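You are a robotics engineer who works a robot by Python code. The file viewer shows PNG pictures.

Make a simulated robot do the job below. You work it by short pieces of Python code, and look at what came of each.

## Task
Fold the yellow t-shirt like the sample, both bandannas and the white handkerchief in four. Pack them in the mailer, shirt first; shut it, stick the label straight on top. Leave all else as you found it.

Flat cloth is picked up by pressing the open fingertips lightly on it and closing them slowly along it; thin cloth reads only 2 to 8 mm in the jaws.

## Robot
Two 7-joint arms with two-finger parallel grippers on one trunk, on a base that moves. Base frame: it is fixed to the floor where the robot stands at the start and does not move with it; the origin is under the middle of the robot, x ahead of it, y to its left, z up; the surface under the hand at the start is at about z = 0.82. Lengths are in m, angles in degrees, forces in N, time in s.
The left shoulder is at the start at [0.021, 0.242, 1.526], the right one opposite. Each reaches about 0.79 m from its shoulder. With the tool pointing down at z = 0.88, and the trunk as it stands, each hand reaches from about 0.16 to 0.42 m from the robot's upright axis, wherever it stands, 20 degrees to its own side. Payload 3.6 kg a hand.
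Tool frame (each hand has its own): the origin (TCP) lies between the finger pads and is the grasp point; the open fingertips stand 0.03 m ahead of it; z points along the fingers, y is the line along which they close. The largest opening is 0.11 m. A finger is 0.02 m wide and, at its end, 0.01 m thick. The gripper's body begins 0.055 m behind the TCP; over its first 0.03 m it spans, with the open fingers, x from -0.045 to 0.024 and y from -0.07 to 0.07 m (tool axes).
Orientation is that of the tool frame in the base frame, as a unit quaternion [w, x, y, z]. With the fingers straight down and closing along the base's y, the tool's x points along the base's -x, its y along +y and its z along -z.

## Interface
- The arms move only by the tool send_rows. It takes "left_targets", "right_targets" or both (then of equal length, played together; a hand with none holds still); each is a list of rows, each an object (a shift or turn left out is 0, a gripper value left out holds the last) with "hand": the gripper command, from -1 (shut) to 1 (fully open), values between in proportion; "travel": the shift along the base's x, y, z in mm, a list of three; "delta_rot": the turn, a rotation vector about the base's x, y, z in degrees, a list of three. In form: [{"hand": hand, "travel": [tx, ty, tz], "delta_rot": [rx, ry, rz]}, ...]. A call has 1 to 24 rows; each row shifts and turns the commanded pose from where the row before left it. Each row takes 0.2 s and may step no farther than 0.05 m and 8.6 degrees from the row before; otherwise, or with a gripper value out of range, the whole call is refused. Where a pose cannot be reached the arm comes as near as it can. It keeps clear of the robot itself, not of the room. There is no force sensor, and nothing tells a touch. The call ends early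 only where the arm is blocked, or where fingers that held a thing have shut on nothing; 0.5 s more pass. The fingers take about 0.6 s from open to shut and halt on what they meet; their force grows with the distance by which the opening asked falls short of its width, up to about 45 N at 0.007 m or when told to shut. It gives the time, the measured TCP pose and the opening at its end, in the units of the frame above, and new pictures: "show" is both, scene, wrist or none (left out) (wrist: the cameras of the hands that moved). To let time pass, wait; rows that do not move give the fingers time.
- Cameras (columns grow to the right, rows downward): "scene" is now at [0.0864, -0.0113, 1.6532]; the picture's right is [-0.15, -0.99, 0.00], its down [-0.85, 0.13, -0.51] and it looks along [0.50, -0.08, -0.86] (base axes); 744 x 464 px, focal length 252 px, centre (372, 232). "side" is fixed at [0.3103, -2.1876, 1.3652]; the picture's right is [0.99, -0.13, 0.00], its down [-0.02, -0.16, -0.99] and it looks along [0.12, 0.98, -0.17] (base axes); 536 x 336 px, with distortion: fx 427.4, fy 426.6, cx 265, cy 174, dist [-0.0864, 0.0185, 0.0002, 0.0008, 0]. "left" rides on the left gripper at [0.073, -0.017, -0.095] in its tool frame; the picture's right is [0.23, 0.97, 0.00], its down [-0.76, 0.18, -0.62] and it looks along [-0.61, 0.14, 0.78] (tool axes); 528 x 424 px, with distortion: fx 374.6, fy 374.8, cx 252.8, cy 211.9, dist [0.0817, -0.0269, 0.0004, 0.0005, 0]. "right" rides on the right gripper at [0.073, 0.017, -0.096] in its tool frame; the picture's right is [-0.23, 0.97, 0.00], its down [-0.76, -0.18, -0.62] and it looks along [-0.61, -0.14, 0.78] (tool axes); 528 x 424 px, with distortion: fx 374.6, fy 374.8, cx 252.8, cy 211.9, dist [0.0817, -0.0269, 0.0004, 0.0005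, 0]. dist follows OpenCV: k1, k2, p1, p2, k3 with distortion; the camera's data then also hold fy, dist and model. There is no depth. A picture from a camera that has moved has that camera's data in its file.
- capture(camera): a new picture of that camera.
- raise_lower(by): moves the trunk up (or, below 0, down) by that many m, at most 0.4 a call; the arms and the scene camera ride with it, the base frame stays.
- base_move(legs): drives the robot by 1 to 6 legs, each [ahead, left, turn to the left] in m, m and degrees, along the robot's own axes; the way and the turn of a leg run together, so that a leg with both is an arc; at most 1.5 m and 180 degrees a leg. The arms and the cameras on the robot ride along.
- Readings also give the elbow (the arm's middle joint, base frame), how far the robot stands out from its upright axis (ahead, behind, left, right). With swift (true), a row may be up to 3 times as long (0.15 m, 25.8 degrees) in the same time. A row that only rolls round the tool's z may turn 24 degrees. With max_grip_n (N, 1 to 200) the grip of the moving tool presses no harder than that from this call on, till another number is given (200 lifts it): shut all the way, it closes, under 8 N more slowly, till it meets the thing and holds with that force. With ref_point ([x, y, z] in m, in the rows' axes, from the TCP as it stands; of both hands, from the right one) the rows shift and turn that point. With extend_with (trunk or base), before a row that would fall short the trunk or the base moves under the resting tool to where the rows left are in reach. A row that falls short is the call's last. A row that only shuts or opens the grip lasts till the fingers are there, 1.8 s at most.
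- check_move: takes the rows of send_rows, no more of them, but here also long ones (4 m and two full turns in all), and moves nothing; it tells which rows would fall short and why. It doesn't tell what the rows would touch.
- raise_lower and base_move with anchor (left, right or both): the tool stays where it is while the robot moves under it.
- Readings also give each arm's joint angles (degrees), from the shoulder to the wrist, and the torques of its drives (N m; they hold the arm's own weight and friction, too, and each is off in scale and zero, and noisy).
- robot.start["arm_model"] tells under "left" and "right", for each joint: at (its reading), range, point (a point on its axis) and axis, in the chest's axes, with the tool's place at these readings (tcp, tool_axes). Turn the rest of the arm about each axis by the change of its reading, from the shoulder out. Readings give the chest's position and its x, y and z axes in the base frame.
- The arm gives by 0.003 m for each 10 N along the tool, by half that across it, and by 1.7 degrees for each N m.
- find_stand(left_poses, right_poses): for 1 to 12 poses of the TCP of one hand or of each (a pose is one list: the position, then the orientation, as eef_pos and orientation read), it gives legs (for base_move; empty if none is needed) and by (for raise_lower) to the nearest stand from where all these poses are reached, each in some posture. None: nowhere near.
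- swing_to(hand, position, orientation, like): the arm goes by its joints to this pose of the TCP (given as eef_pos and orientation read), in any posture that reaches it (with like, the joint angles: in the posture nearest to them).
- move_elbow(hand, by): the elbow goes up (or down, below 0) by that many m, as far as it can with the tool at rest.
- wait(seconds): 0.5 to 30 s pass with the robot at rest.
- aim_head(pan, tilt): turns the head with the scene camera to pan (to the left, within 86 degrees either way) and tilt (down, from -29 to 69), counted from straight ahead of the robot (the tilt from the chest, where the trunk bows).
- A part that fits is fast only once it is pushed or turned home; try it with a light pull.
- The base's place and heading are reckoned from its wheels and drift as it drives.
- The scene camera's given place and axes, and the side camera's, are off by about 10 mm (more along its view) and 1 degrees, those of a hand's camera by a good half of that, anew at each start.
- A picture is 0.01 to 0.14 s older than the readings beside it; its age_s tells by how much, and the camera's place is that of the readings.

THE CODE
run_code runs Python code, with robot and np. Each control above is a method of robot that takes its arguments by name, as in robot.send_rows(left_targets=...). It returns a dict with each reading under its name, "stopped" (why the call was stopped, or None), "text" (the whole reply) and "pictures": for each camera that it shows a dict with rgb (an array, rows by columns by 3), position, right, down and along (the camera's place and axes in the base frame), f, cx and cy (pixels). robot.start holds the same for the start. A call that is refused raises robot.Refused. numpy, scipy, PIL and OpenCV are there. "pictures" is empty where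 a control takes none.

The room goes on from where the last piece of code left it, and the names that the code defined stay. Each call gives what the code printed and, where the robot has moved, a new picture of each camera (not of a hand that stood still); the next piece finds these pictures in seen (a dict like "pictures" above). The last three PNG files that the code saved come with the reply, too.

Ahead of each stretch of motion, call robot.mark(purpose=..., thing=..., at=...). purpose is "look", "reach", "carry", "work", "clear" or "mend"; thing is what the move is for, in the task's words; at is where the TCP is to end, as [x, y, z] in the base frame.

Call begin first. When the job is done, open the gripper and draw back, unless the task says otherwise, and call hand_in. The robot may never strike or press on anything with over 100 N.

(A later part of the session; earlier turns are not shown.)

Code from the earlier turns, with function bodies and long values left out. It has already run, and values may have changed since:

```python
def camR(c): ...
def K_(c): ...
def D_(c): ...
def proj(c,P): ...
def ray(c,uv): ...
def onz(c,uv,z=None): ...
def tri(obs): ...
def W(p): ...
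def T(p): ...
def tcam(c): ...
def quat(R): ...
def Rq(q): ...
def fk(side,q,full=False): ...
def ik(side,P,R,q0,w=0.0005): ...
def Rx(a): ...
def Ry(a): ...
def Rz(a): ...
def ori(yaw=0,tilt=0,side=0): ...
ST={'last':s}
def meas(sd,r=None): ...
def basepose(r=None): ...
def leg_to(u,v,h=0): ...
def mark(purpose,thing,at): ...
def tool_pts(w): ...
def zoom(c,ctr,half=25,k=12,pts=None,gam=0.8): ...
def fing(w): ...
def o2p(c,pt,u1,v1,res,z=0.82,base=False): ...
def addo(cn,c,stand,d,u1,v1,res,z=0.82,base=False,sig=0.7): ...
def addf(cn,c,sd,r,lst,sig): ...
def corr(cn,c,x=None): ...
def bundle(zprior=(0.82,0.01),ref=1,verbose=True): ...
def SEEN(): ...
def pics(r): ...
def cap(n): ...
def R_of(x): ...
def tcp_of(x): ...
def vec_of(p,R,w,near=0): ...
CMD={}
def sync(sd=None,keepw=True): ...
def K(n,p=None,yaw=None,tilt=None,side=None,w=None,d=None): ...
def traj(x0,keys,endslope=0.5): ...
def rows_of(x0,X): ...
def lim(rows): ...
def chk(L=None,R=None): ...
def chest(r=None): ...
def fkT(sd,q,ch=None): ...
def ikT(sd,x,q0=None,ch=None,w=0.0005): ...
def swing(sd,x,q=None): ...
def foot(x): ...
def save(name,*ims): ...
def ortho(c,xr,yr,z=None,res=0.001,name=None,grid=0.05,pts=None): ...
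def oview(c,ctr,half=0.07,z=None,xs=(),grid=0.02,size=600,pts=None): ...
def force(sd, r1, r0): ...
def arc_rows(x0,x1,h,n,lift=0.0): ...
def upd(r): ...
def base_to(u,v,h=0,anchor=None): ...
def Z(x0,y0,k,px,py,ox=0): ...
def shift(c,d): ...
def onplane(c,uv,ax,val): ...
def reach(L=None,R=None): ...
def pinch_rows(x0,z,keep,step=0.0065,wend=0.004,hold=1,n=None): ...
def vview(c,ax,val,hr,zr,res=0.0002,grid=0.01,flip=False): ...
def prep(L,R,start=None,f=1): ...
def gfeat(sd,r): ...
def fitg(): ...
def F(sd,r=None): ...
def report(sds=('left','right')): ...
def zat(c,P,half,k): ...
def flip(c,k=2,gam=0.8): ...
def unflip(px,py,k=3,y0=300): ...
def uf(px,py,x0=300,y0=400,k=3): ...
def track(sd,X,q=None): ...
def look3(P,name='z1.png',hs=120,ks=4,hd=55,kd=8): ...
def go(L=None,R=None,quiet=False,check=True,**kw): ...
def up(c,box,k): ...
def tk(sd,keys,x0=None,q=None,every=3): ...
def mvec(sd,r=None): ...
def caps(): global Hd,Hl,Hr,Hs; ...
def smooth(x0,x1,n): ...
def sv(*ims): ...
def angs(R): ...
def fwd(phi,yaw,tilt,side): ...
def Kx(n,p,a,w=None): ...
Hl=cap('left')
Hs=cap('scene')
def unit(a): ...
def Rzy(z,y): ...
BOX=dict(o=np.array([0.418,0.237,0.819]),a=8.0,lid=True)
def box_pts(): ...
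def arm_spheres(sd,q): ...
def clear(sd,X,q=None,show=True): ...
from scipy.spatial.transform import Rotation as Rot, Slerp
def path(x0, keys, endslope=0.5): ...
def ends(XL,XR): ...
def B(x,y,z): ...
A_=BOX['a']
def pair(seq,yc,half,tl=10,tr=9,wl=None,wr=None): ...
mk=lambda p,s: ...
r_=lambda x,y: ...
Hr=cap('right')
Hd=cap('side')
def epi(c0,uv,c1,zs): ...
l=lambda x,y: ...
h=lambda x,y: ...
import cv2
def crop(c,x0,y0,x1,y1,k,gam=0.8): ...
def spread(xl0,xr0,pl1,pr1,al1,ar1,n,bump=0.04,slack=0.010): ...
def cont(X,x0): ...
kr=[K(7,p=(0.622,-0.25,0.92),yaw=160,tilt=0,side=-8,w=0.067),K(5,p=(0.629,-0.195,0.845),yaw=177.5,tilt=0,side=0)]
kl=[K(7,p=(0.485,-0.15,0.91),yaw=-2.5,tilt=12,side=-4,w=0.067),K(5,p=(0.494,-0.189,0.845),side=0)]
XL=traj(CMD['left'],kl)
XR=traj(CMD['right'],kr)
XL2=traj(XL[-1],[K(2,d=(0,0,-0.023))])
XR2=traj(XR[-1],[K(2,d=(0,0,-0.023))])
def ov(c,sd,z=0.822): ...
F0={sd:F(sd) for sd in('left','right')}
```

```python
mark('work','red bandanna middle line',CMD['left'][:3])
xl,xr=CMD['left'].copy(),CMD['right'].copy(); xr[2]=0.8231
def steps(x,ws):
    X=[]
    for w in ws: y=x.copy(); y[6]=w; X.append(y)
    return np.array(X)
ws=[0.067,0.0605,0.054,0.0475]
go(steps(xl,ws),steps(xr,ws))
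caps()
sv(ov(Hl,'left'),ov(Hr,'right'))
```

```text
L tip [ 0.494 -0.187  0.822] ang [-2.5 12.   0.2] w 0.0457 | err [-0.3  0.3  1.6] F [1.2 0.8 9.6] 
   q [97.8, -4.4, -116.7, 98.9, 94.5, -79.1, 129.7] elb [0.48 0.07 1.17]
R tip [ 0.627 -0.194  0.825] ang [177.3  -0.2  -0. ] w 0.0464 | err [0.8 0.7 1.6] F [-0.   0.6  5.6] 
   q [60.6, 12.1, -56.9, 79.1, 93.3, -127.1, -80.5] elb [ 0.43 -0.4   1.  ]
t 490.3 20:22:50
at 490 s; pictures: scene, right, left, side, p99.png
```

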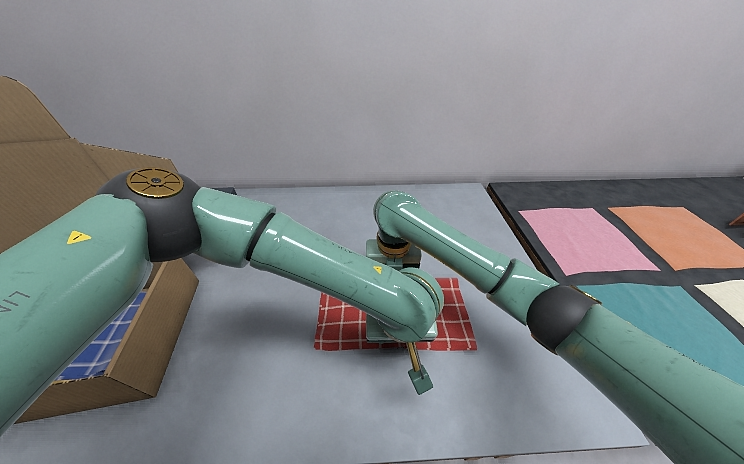

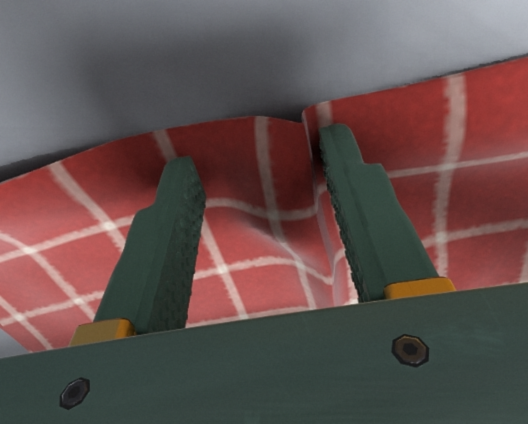

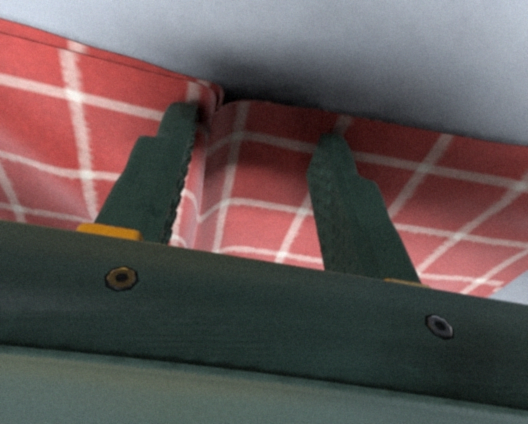

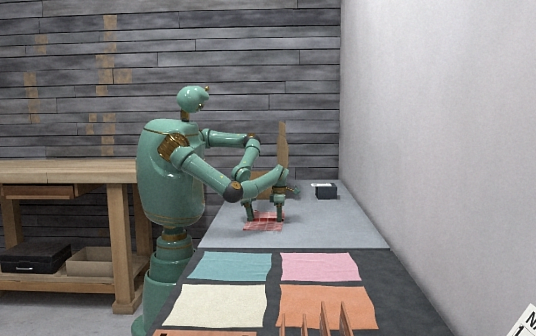

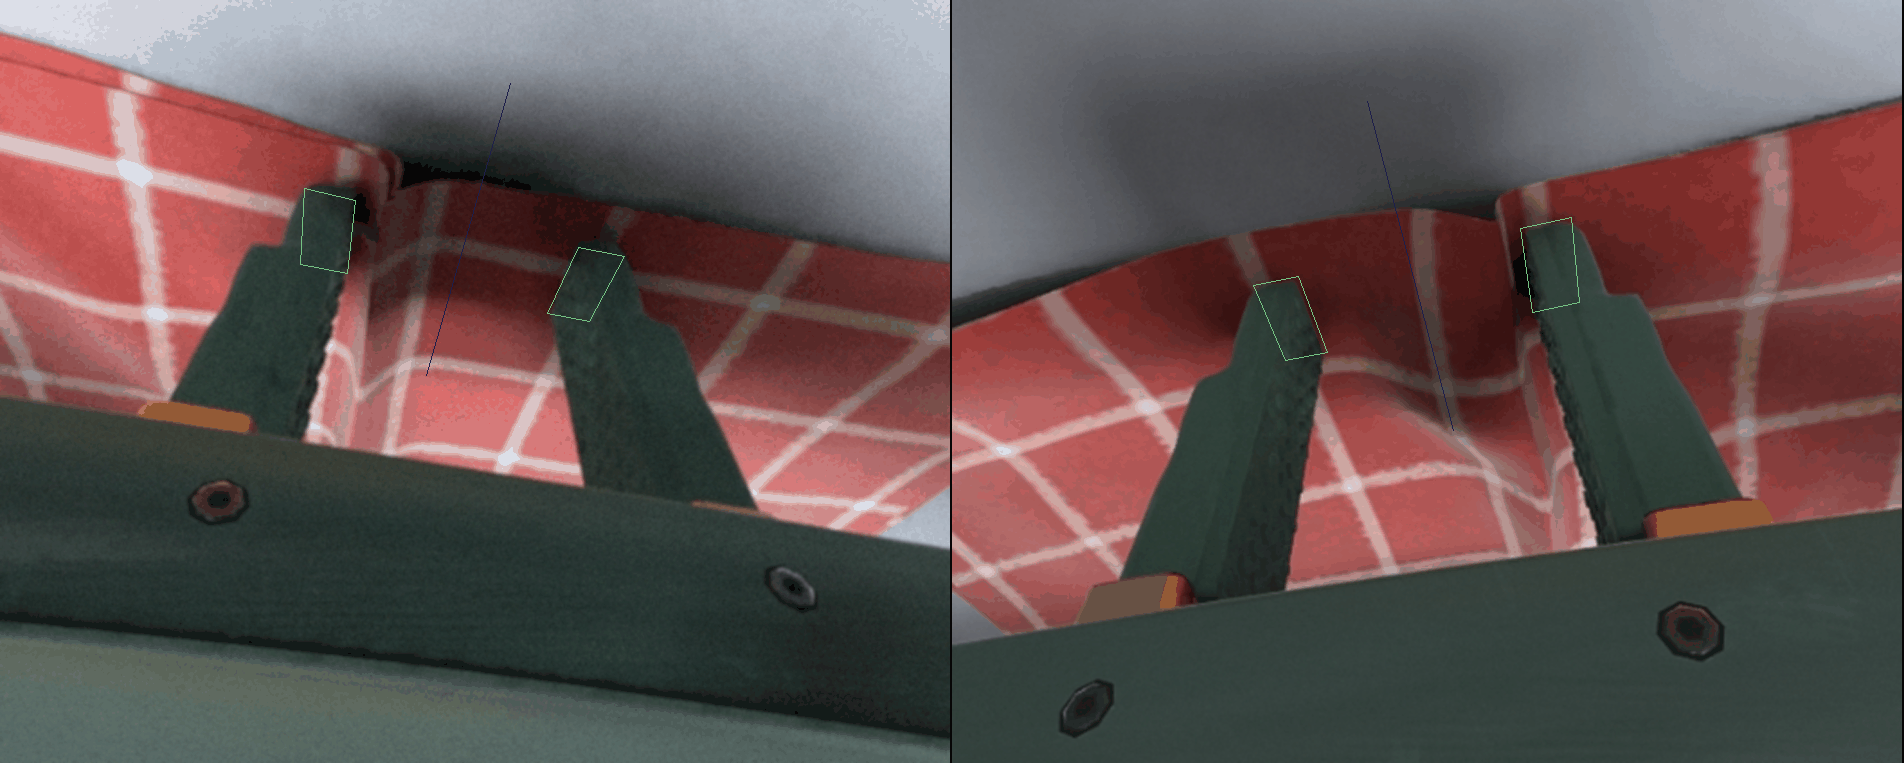

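```python
ws=[0.041,0.0345,0.028,0.0215,0.015,0.0,0.0]
go(steps(xl,ws),steps(xr,ws))
caps()
sv(ov(Hl,'left'),ov(Hr,'right'))
sv(ortho(Hs,(0.44,0.68),(-0.40,0.02),z=0.823,res=0.0004))
```

```text
L tip [ 0.494 -0.188  0.821] ang [-2.7 12.1 -0. ] w 0.0076 | err [-0.1 -0.4  1.4] F [ 0.3 -0.   7.6] 
   q [97.8, -4.4, -116.7, 98.9, 94.3, -79.1, 129.6] elb [0.48 0.07 1.17]
R tip [ 0.627 -0.194  0.825] ang [177.4  -0.3  -0.1] w 0.0032 | err [0.6 0.7 1.6] F [-1.   0.4  6.5] 
   q [60.5, 12.2, -56.8, 79.3, 93.2, -126.9, -80.7] elb [ 0.43 -0.4   1.  ]
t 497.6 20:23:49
at 498 s; pictures: scene, right, left, side, p100.png, p101.png
```

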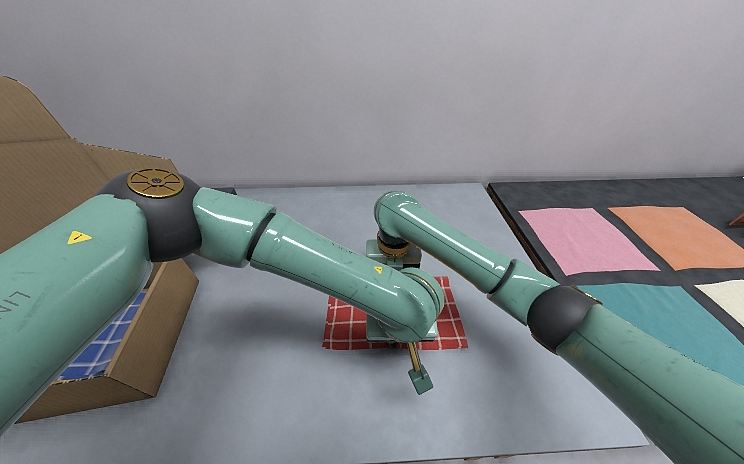

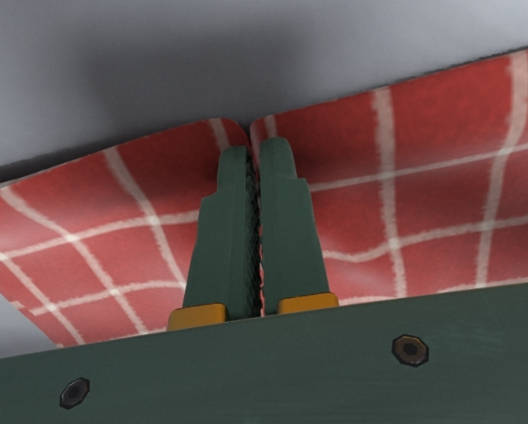

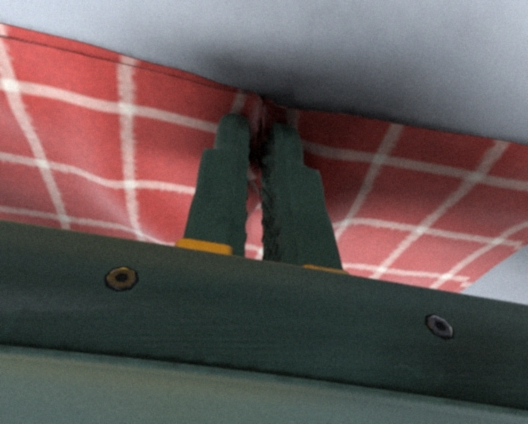

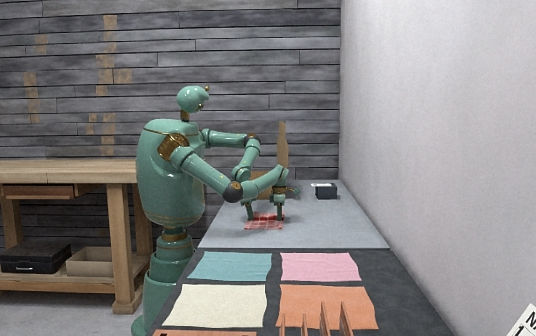

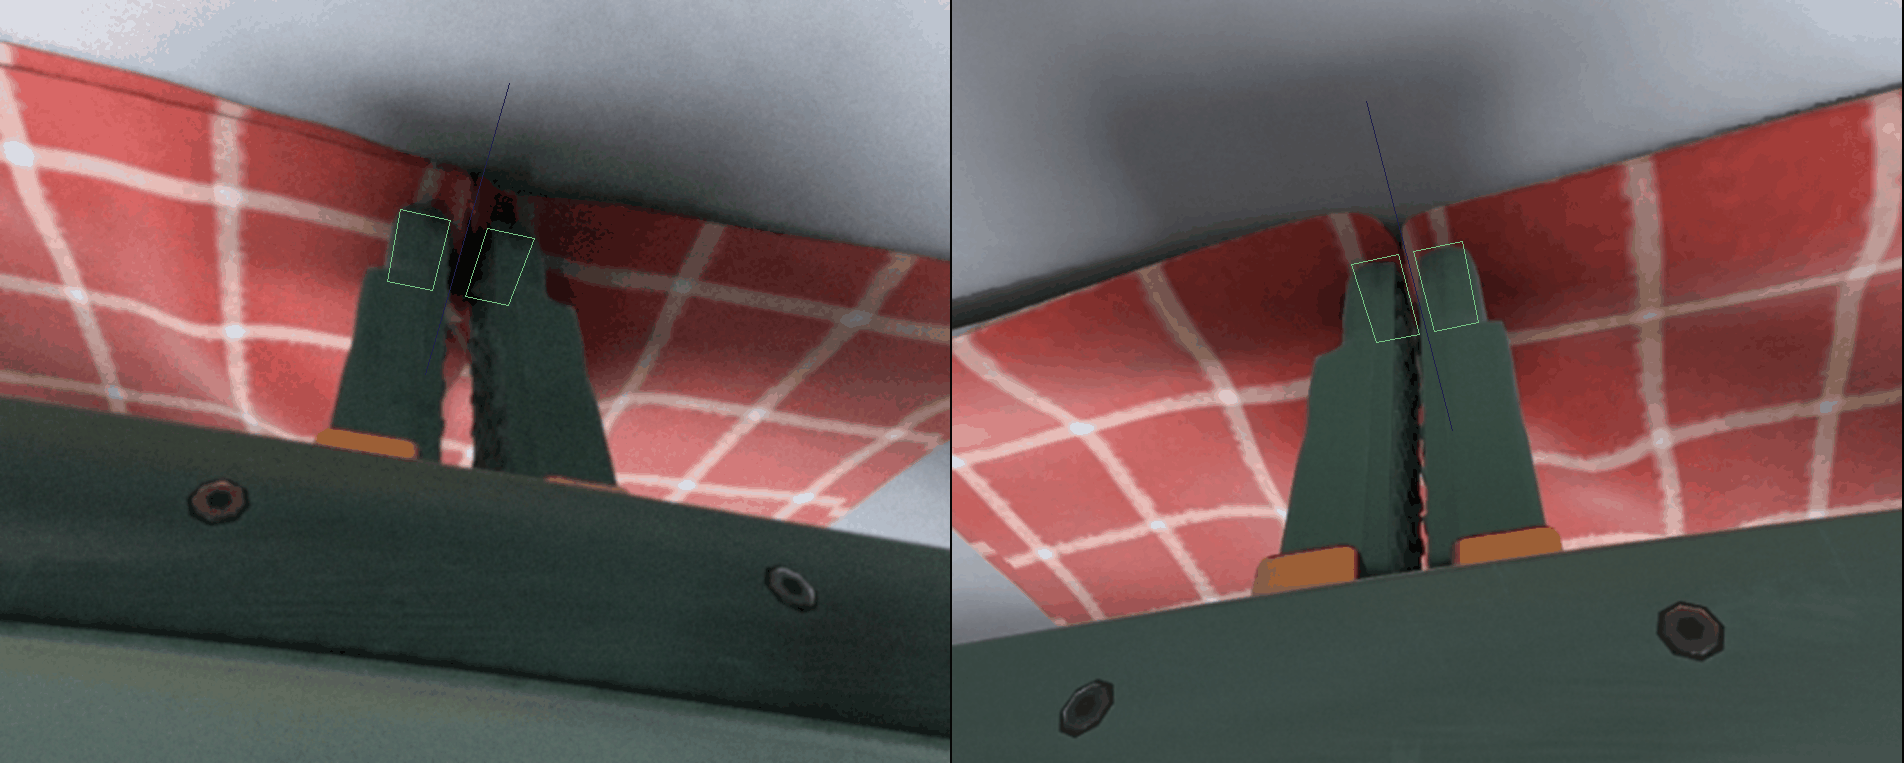

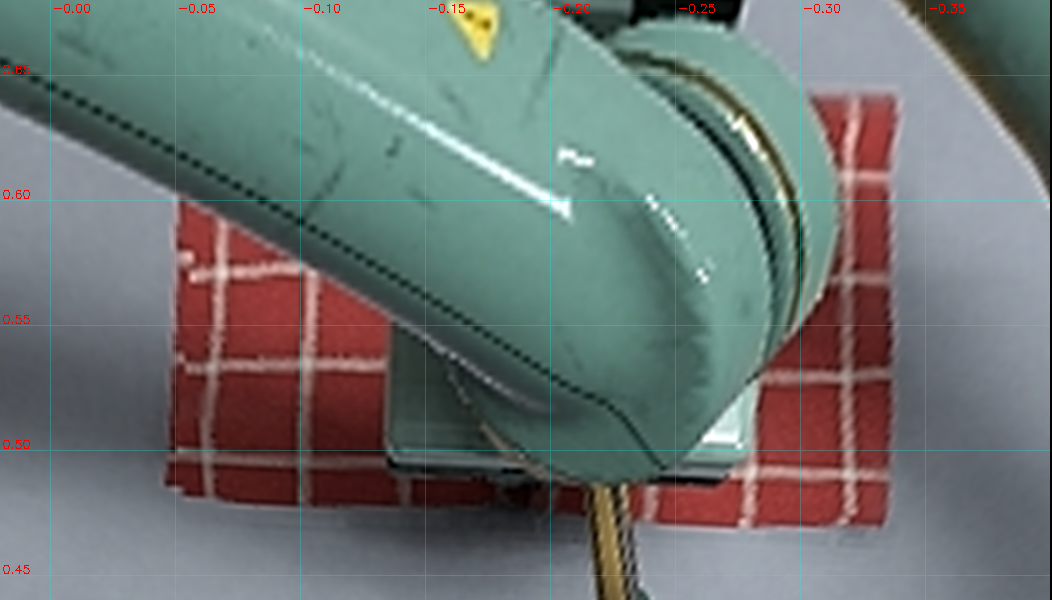

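```python
xl0,xr0=CMD['left'].copy(),CMD['right'].copy(); xl0[2]=0.8214; xr0[2]=0.8247
c0=(xl0[:3]+xr0[:3])/2
def rigid(keys,cur=None):
    # keys: (n,centre,theta,lean) ; lean: about the ridge
    P=traj(np.r_[c0,0,0,0,0] if cur is None else cur,[K(n,p=c,yaw=th,side=ln) for n,c,th,ln in keys])
    XL=[];XR=[]
    for p in P:
        Rm=Rot.from_euler('z',p[3],degrees=True).as_matrix()
        XL.append(np.r_[p[:3]+Rm@(xl0[:3]-c0),xl0[3]+p[3],xl0[4],xl0[5]+p[5],0])
        XR.append(np.r_[p[:3]+Rm@(xr0[:3]-c0),xr0[3]+p[3],xr0[4],xr0[5]-p[5],0])
    return np.array(XL),np.array(XR),P[-1]
keys=[(3,c0+[0,0,0.05],0,0),(4,c0+[-0.005,0,0.16],0,0),(5,(0.51,-0.12,1.055),-32,0),(8,(0.445,0.016,1.10),-84.3,0)]
XL,XR,Pend=rigid(keys)
for sd,X in(('left',XL),('right',XR)):
    o=track(sd,X)
    for i in range(3,len(X),4): print(sd[0],np.round(X[i,:3],3),np.round(X[i,3:6]),np.round(o[i,:7]),np.round(o[i,7:],3),np.round(fkT(sd,o[i,:7])[2][3],2))
o=clear('left',XL); print(reach(XL,XR))
```

```text
l [ 0.494 -0.188  0.897] [-2. 12. -0.] [ 107.   -2. -111.  104.  105.  -83.  130.] [0. 0.] [0.48 0.08 1.22]
l [ 0.485 -0.18   1.   ] [-5. 12. -0.] [ 120.    2. -102.  109.  121.  -89.  127.] [0. 0.] [0.47 0.1  1.29]
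l [ 0.456 -0.082  1.053] [-34.  12.  -0.] [120.  26. -92. 129. 127. -95.  97.] [0. 0.] [0.45 0.23 1.29]
l [0.444 0.014 1.081] [-64.  12.  -0.] [ 114.   50.  -81.  136.  141. -104.   57.] [0. 0.] [0.39 0.34 1.25]
l [0.442 0.082 1.098] [-87.  12.  -0.] [ 111.   63.  -74.  133.  154. -115.   25.] [0. 0.] [0.34 0.38 1.23]
r [ 0.626 -0.194  0.9  ] [178.   0.   0.] [  70.   15.  -60.   84.  110. -136.  -69.] [0. 0.] [ 0.46 -0.42  1.05]
r [ 0.616 -0.192  1.003] [175.   0.   0.] [  87.   18.  -67.   87.  132. -140.  -55.] [0. 0.] [ 0.48 -0.43  1.14]
r [ 0.564 -0.158  1.057] [146.   0.   0.] [ 102.   17.  -78.   95.  141. -129.  -20.] [0. 0.] [ 0.48 -0.43  1.21]
r [ 0.502 -0.105  1.085] [116.   0.   0.] [ 114.   10.  -85.   99.  146. -117.   14.] [0. 0.] [ 0.48 -0.39  1.27]
r [ 0.448 -0.05   1.102] [93.  0.  0.] [ 124.    1.  -89.   98.  150. -107.   38.] [0. 0.] [ 0.46 -0.34  1.32]
left clear {} q_end [ 111.   63.  -74.  133.  154. -115.   25.] maxerr [0. 0.]
every row is in reach
at 498 s; pictures: scene, side
```

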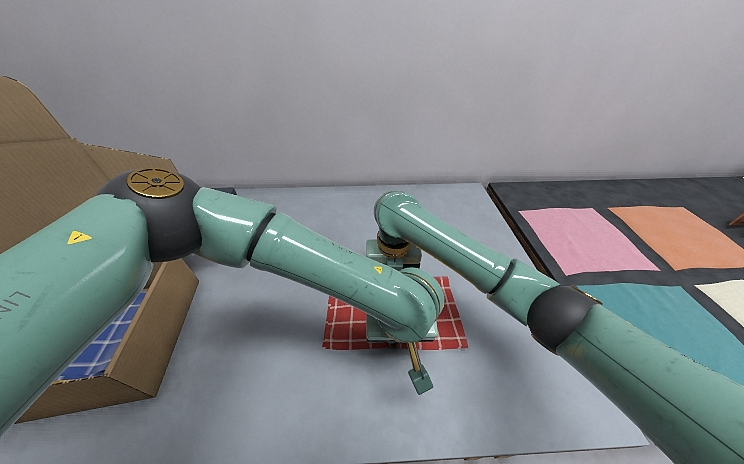

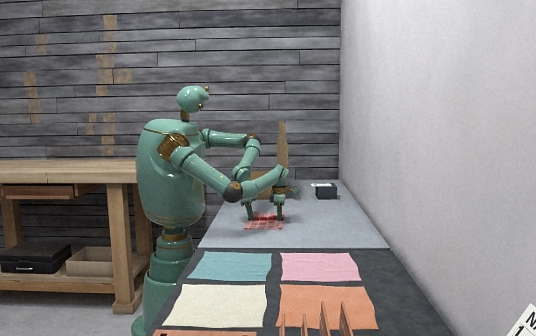

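```python
mark('carry','red bandanna',(0.442,0.082,1.098))
go(XL,XR)
caps()
sv(Hs['rgb'],Hl['rgb'],Hr['rgb'])
sv(zat(Hd,np.array([0.445,0.016,1.03]),30,12))
```

```text
L tip [0.442 0.082 1.098] ang [-86.9  12.2  -0. ] w 0.0025 | err [ 0.2 -0.1 -0.8] F [ 0.1 -0.6  0.6] 
   q [112.4, 63.0, -76.0, 132.8, 153.2, -113.3, 24.0] elb [0.33 0.38 1.23]
R tip [ 0.449 -0.05   1.101] ang [93.1  0.2  0. ] w 0.0025 | err [ 0.7 -0.  -0.7] F [ 0.  -0.2  0.1] 
   q [123.9, 1.0, -88.5, 98.3, 149.3, -106.9, 38.3] elb [ 0.46 -0.34  1.32]
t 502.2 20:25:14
at 503 s; pictures: scene, right, left, side, p102.png, p103.png
```

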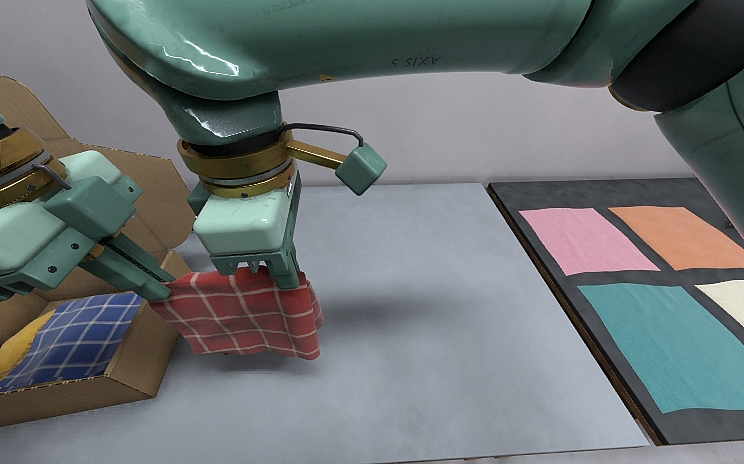

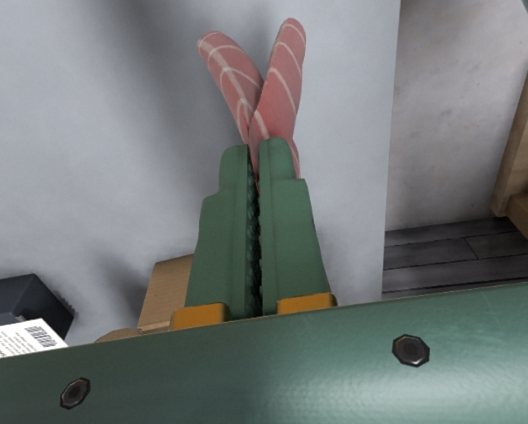

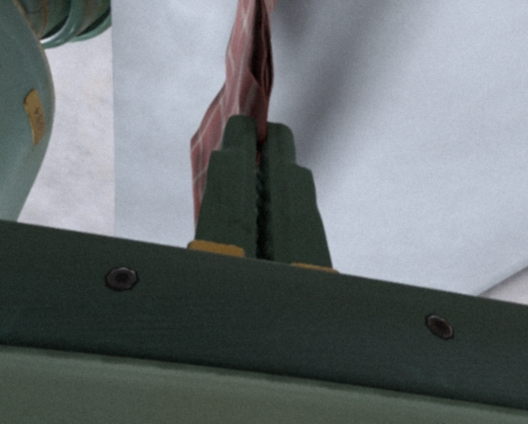

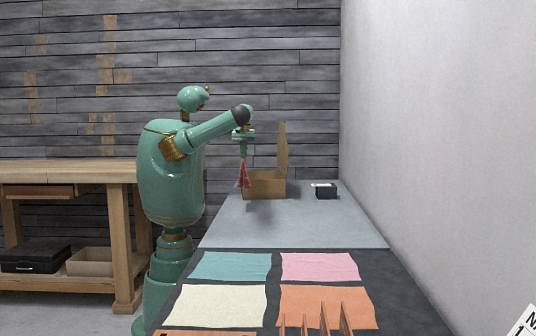

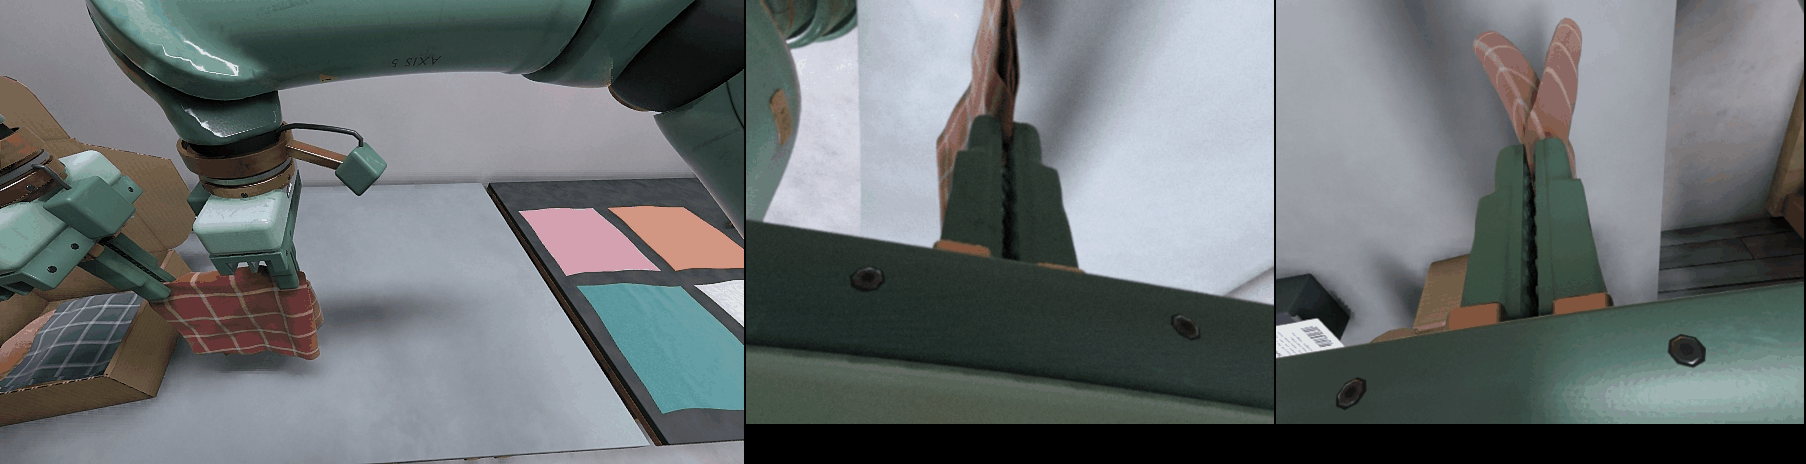

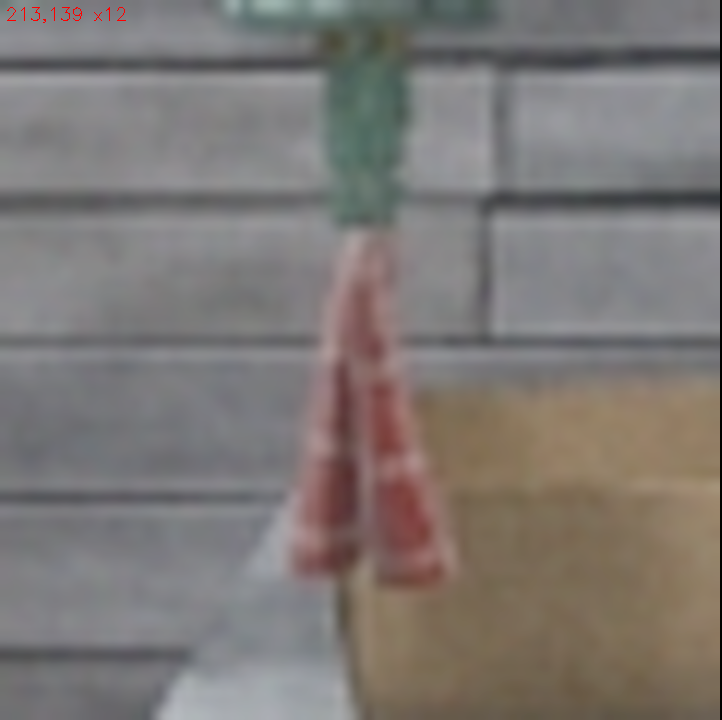

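```python
print(basepose(), leg_to(0.030,0.229,4.4))
mark('carry','red bandanna',B(-0.035,0.226,1.098))
r=base_to(0.030,0.229,4.4); print(r['stopped'])
caps()
def tobox(p):
    a=np.radians(BOX['a']); d=np.array(p[:2])-BOX['o'][:2]; return np.array([d@[np.cos(a),np.sin(a)],d@[-np.sin(a),np.cos(a)],p[2]])
print(tobox(CMD['left']),tobox(CMD['right']))
def drawbox(c,k=1.6):
    im=cv2.resize(c['rgb'],None,fx=k,fy=k,interpolation=cv2.INTER_CUBIC)
    for z in(0.82,0.93):
        pts=np.array([B(0,0,z),B(0.248,0,z),B(0.248,0.32,z),B(0,0.32,z)])
        for a,b in zip(pts,np.roll(pts,1,0)):
            seg=np.linspace(a,b,20); ok=((seg-c['position'])@c['along'])>0.03
            uv=proj(c,seg[ok])*k+(k-1)/2 if ok.sum()>1 else []
            if len(uv): 
                m=(np.abs(uv)<2500).all(1)
                if m.sum()>1: cv2.polylines(im,[np.int32(uv[m])],False,(0,255,0),1)
    return im
sv(drawbox(Hs)); sv(drawbox(Hl),drawbox(Hr))
```

```text
(np.float64(0.09981018125221403), np.float64(-0.12115666600893318), np.float64(0.3000000000000007)) [-0.05540555847713562, 0.3527999285194128, 4.1]
base [0.032 0.226 4.3  ]
L tip [0.357 0.453 1.097] ang [-82.8  12.2  -0.2] w 0.0025 | err [0. 0. 0.] F [-0.1 -0.8  0.8] 
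   q [112.4, 63.0, -76.0, 132.8, 153.2, -113.2, 24.0] elb [0.23 0.75 1.23]
R tip [0.373 0.322 1.101] ang [97.1  0.1 -0.1] w 0.0025 | err [0. 0. 0.] F [-0.1 -0.7 -0.1] 
   q [123.9, 1.0, -88.5, 98.3, 149.2, -106.9, 38.3] elb [0.4  0.03 1.32]
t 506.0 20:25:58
None
[-0.033  0.225  1.097] [-0.034  0.093  1.101]
at 507 s; pictures: scene, right, left, side, p104.png, p105.png
```

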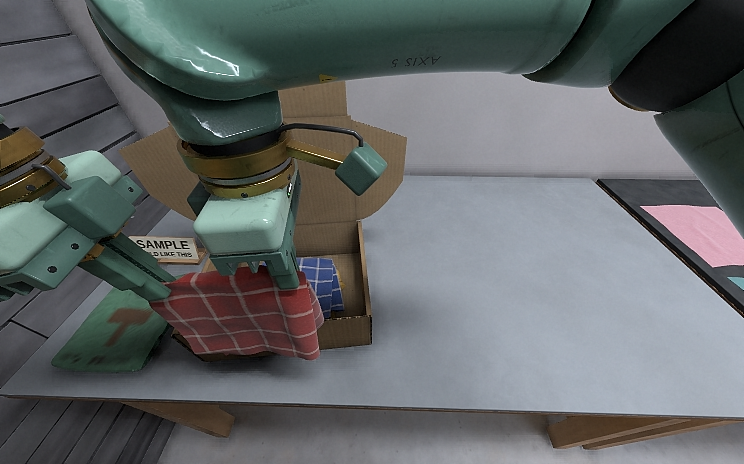

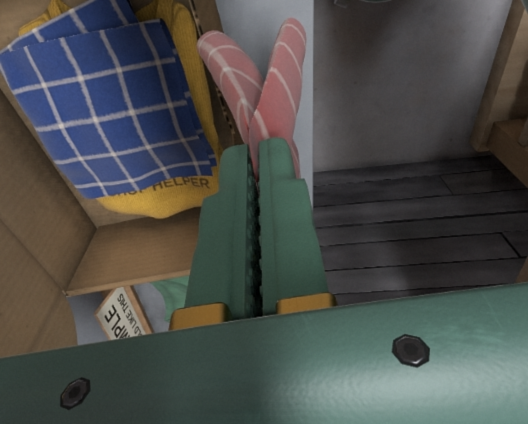

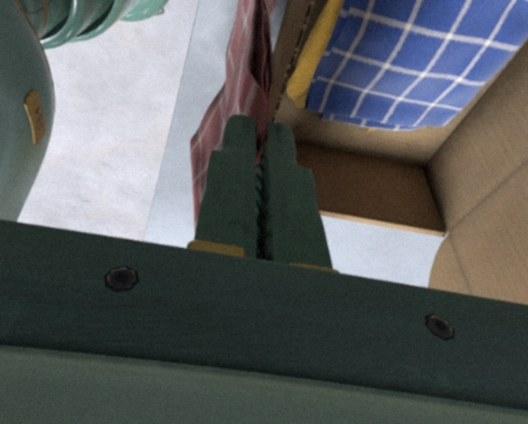

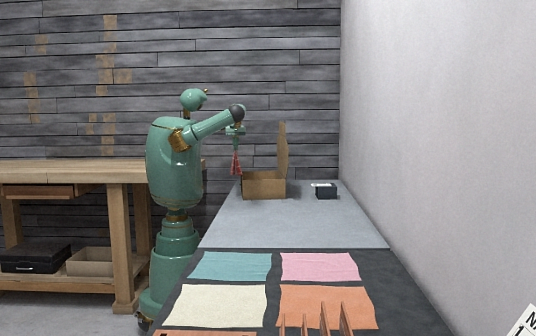

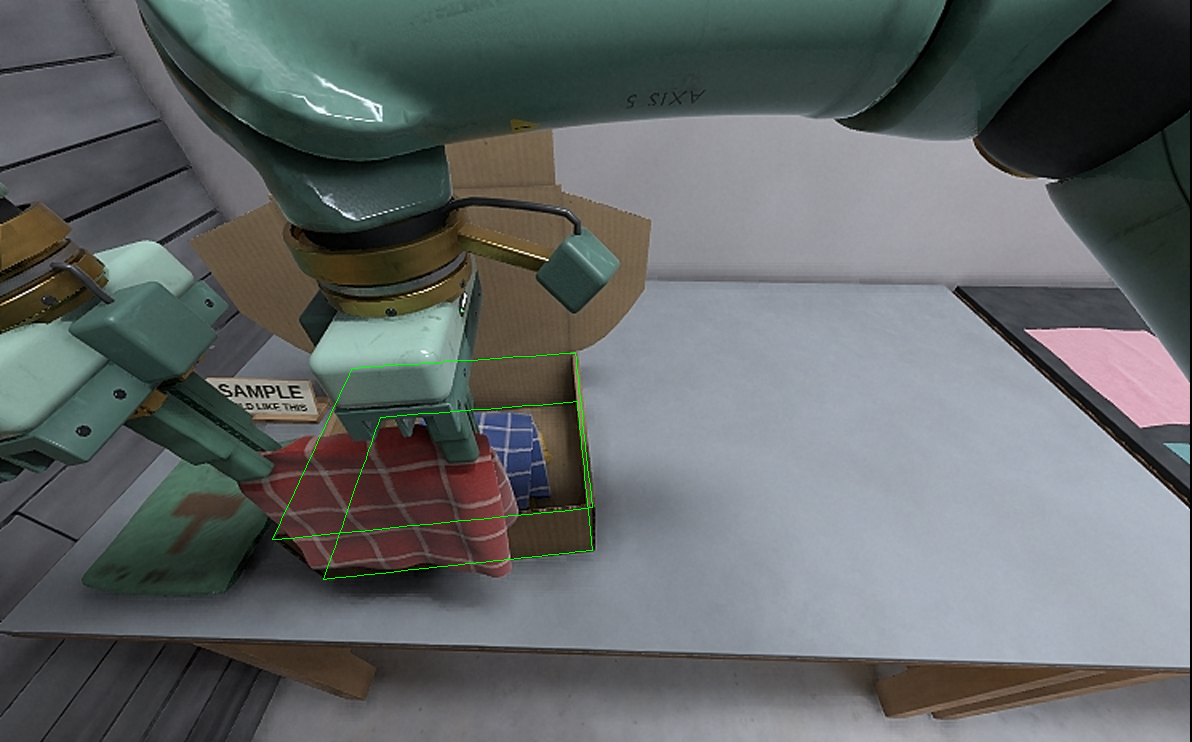

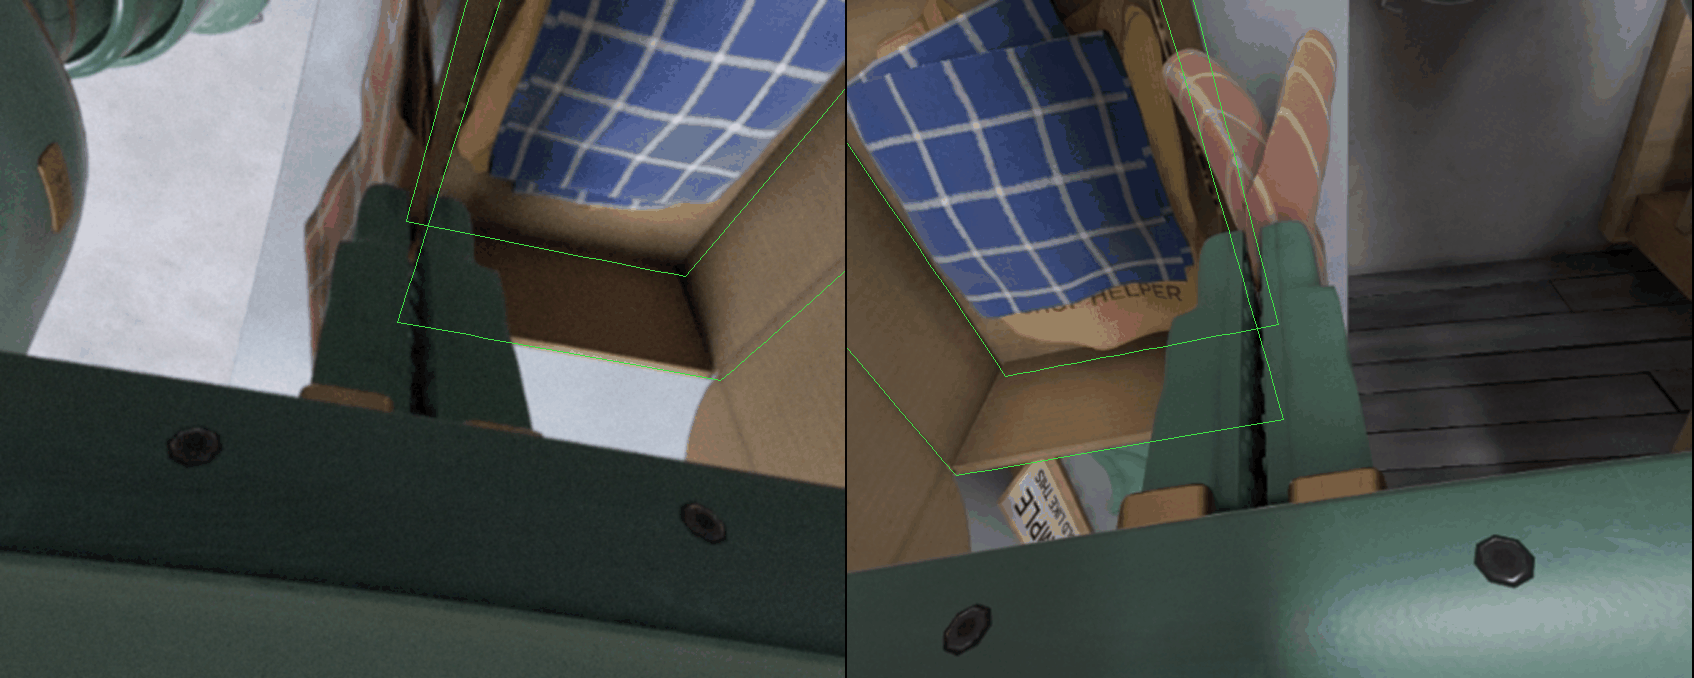

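```python
def pair2(seq,yc,half,tl,tr):
    L=[K(n,p=B(x,yc+half,z),yaw=-90+A_,tilt=tl,side=s) for n,x,z,s in seq]
    R=[K(n,p=B(x,yc-half,z+0.003),yaw=90+A_,tilt=tr,side=-s) for n,x,z,s in seq]
    XL,XR=traj(CMD['left'],L),traj(CMD['right'],R); XL[:,6]=0; XR[:,6]=0
    return XL,XR
seq=[(2,-0.044,1.07,-5),(4,-0.042,0.978,-8),(3,0.025,0.957,-8),(3,0.095,0.947,-8),(2,0.135,0.921,-4),(2,0.16,0.891,0),(2,0.172,0.871,0)]
XL,XR=pair2(seq,0.16,0.0665,12,2)
for sd,X in(('left',XL),('right',XR)):
    o=clear(sd,X)
    for i in range(2,len(X),3): print(sd[0],np.round(tobox(X[i]),3),np.round(X[i,3:6]),np.round(o[i,:7]),np.round(o[i,7:],3),np.round(fkT(sd,o[i,:7])[2][3],2))
print(reach(XL,XR))
```

```text
left clear {'fore': (np.float64(0.028), 17), 'wrist': (np.float64(0.028), 17), 'flange': (np.float64(0.031), 17), 'body': (0.016, 17), 'cam': (0.029, 17), 'finger': (0.029, 7)} q_end [ 79.  43. -78.  86. 113. -94. -18.] maxerr [0. 0.]
l [-0.044  0.226  1.048] [-83.  12.  -6.] [ 104.   64.  -79.  134.  148. -110.   20.] [0. 0.] [0.23 0.75 1.21]
l [-0.042  0.226  0.978] [-83.  12.  -8.] [  92.   64.  -81.  135.  133. -103.   14.] [0. 0.] [0.23 0.75 1.17]
l [0.025 0.227 0.957] [-83.  12.  -8.] [  89.   58.  -82.  119.  131. -104.    5.] [0. 0.] [0.26 0.73 1.16]
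l [0.095 0.226 0.947] [-83.  12.  -8.] [  89.   50.  -81.  102.  131. -106.   -3.] [0. 0.] [0.29 0.71 1.15]
l [0.149 0.227 0.906] [-83.  12.  -2.] [ 83.  46. -79.  93. 119. -99. -12.] [0. 0.] [0.3  0.69 1.13]
l [0.172 0.226 0.871] [-83.  12.   0.] [ 79.  43. -78.  86. 113. -94. -18.] [0. 0.] [0.31 0.68 1.11]
right clear {'fore': (np.float64(0.028), 17), 'wrist': (np.float64(0.028), 17), 'flange': (np.float64(0.031), 17), 'body': (0.016, 17), 'cam': (0.049, 17), 'finger': (0.032, 7)} q_end [ 90. -13. -95.  42. 117. -96.  -9.] maxerr [0. 0.]
r [-0.044  0.094  1.051] [97.  2.  6.] [ 115.    2.  -90.  100.  145. -103.   36.] [0. 0.] [0.42 0.03 1.27]
r [-0.042  0.094  0.981] [97.  2.  8.] [106.   2. -94. 101. 135. -98.  35.] [0. 0.] [0.43 0.03 1.22]
r [0.025 0.093 0.96 ] [97.  2.  8.] [ 102.    0.  -95.   86.  134. -102.   23.] [0. 0.] [0.43 0.04 1.2 ]
r [0.095 0.094 0.95 ] [97.  2.  8.] [  99.   -4.  -94.   66.  134. -107.   11.] [0. 0.] [0.43 0.07 1.18]
r [0.149 0.094 0.909] [97.  2.  2.] [  94.   -9.  -94.   53.  122. -100.   -0.] [0. 0.] [0.42 0.09 1.16]
r [0.172 0.094 0.874] [97.  2.  0.] [ 90. -13. -95.  42. 117. -96.  -9.] [0. 0.] [0.41 0.11 1.14]
every row is in reach
at 507 s; pictures: scene, side
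```

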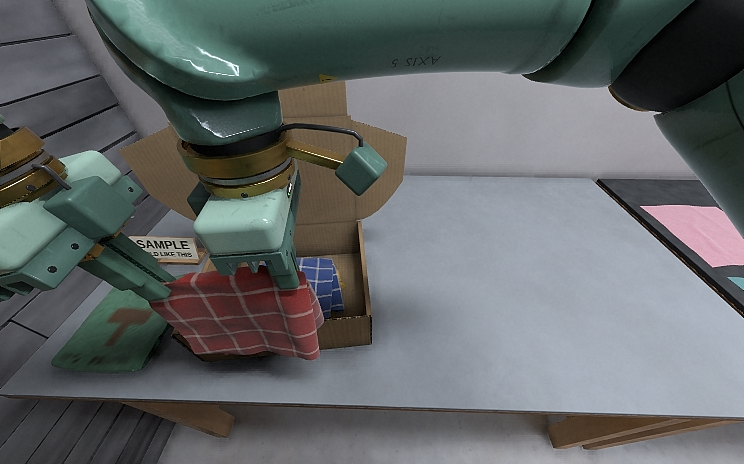

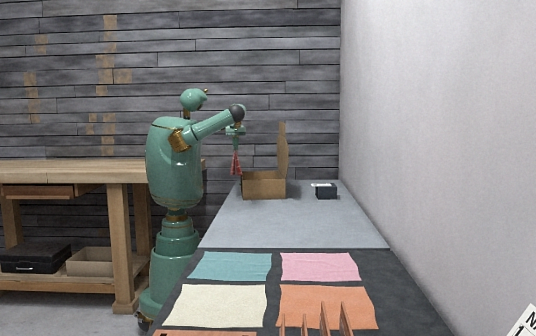

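```python
mark('carry','red bandanna',B(0.172,0.2265,0.871))
go(XL,XR)
caps()
sv(cv2.resize(Hl['rgb'],None,fx=1.7,fy=1.7),cv2.resize(Hr['rgb'],None,fx=1.7,fy=1.7))
sv(crop(Hs,170,200,400,380,5))
```

```text
L tip [0.561 0.482 0.871] ang [-83.   12.3  -0.1] w 0.0025 | err [ 0.2  1.3 -0.2] F [-0.2 -0.5 -0. ] 
   q [78.4, 42.7, -76.9, 85.6, 113.1, -95.3, -17.9] elb [0.31 0.68 1.1 ]
R tip [0.578 0.35  0.874] ang [97.5  1.9  0.2] w 0.0025 | err [-0.2  1.7  0.3] F [-0.9 -0.2  1.4] 
   q [89.6, -13.3, -93.9, 41.3, 116.5, -96.9, -8.8] elb [0.41 0.11 1.14]
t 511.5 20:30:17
at 512 s; pictures: scene, right, left, side, p106.png, p107.png
```

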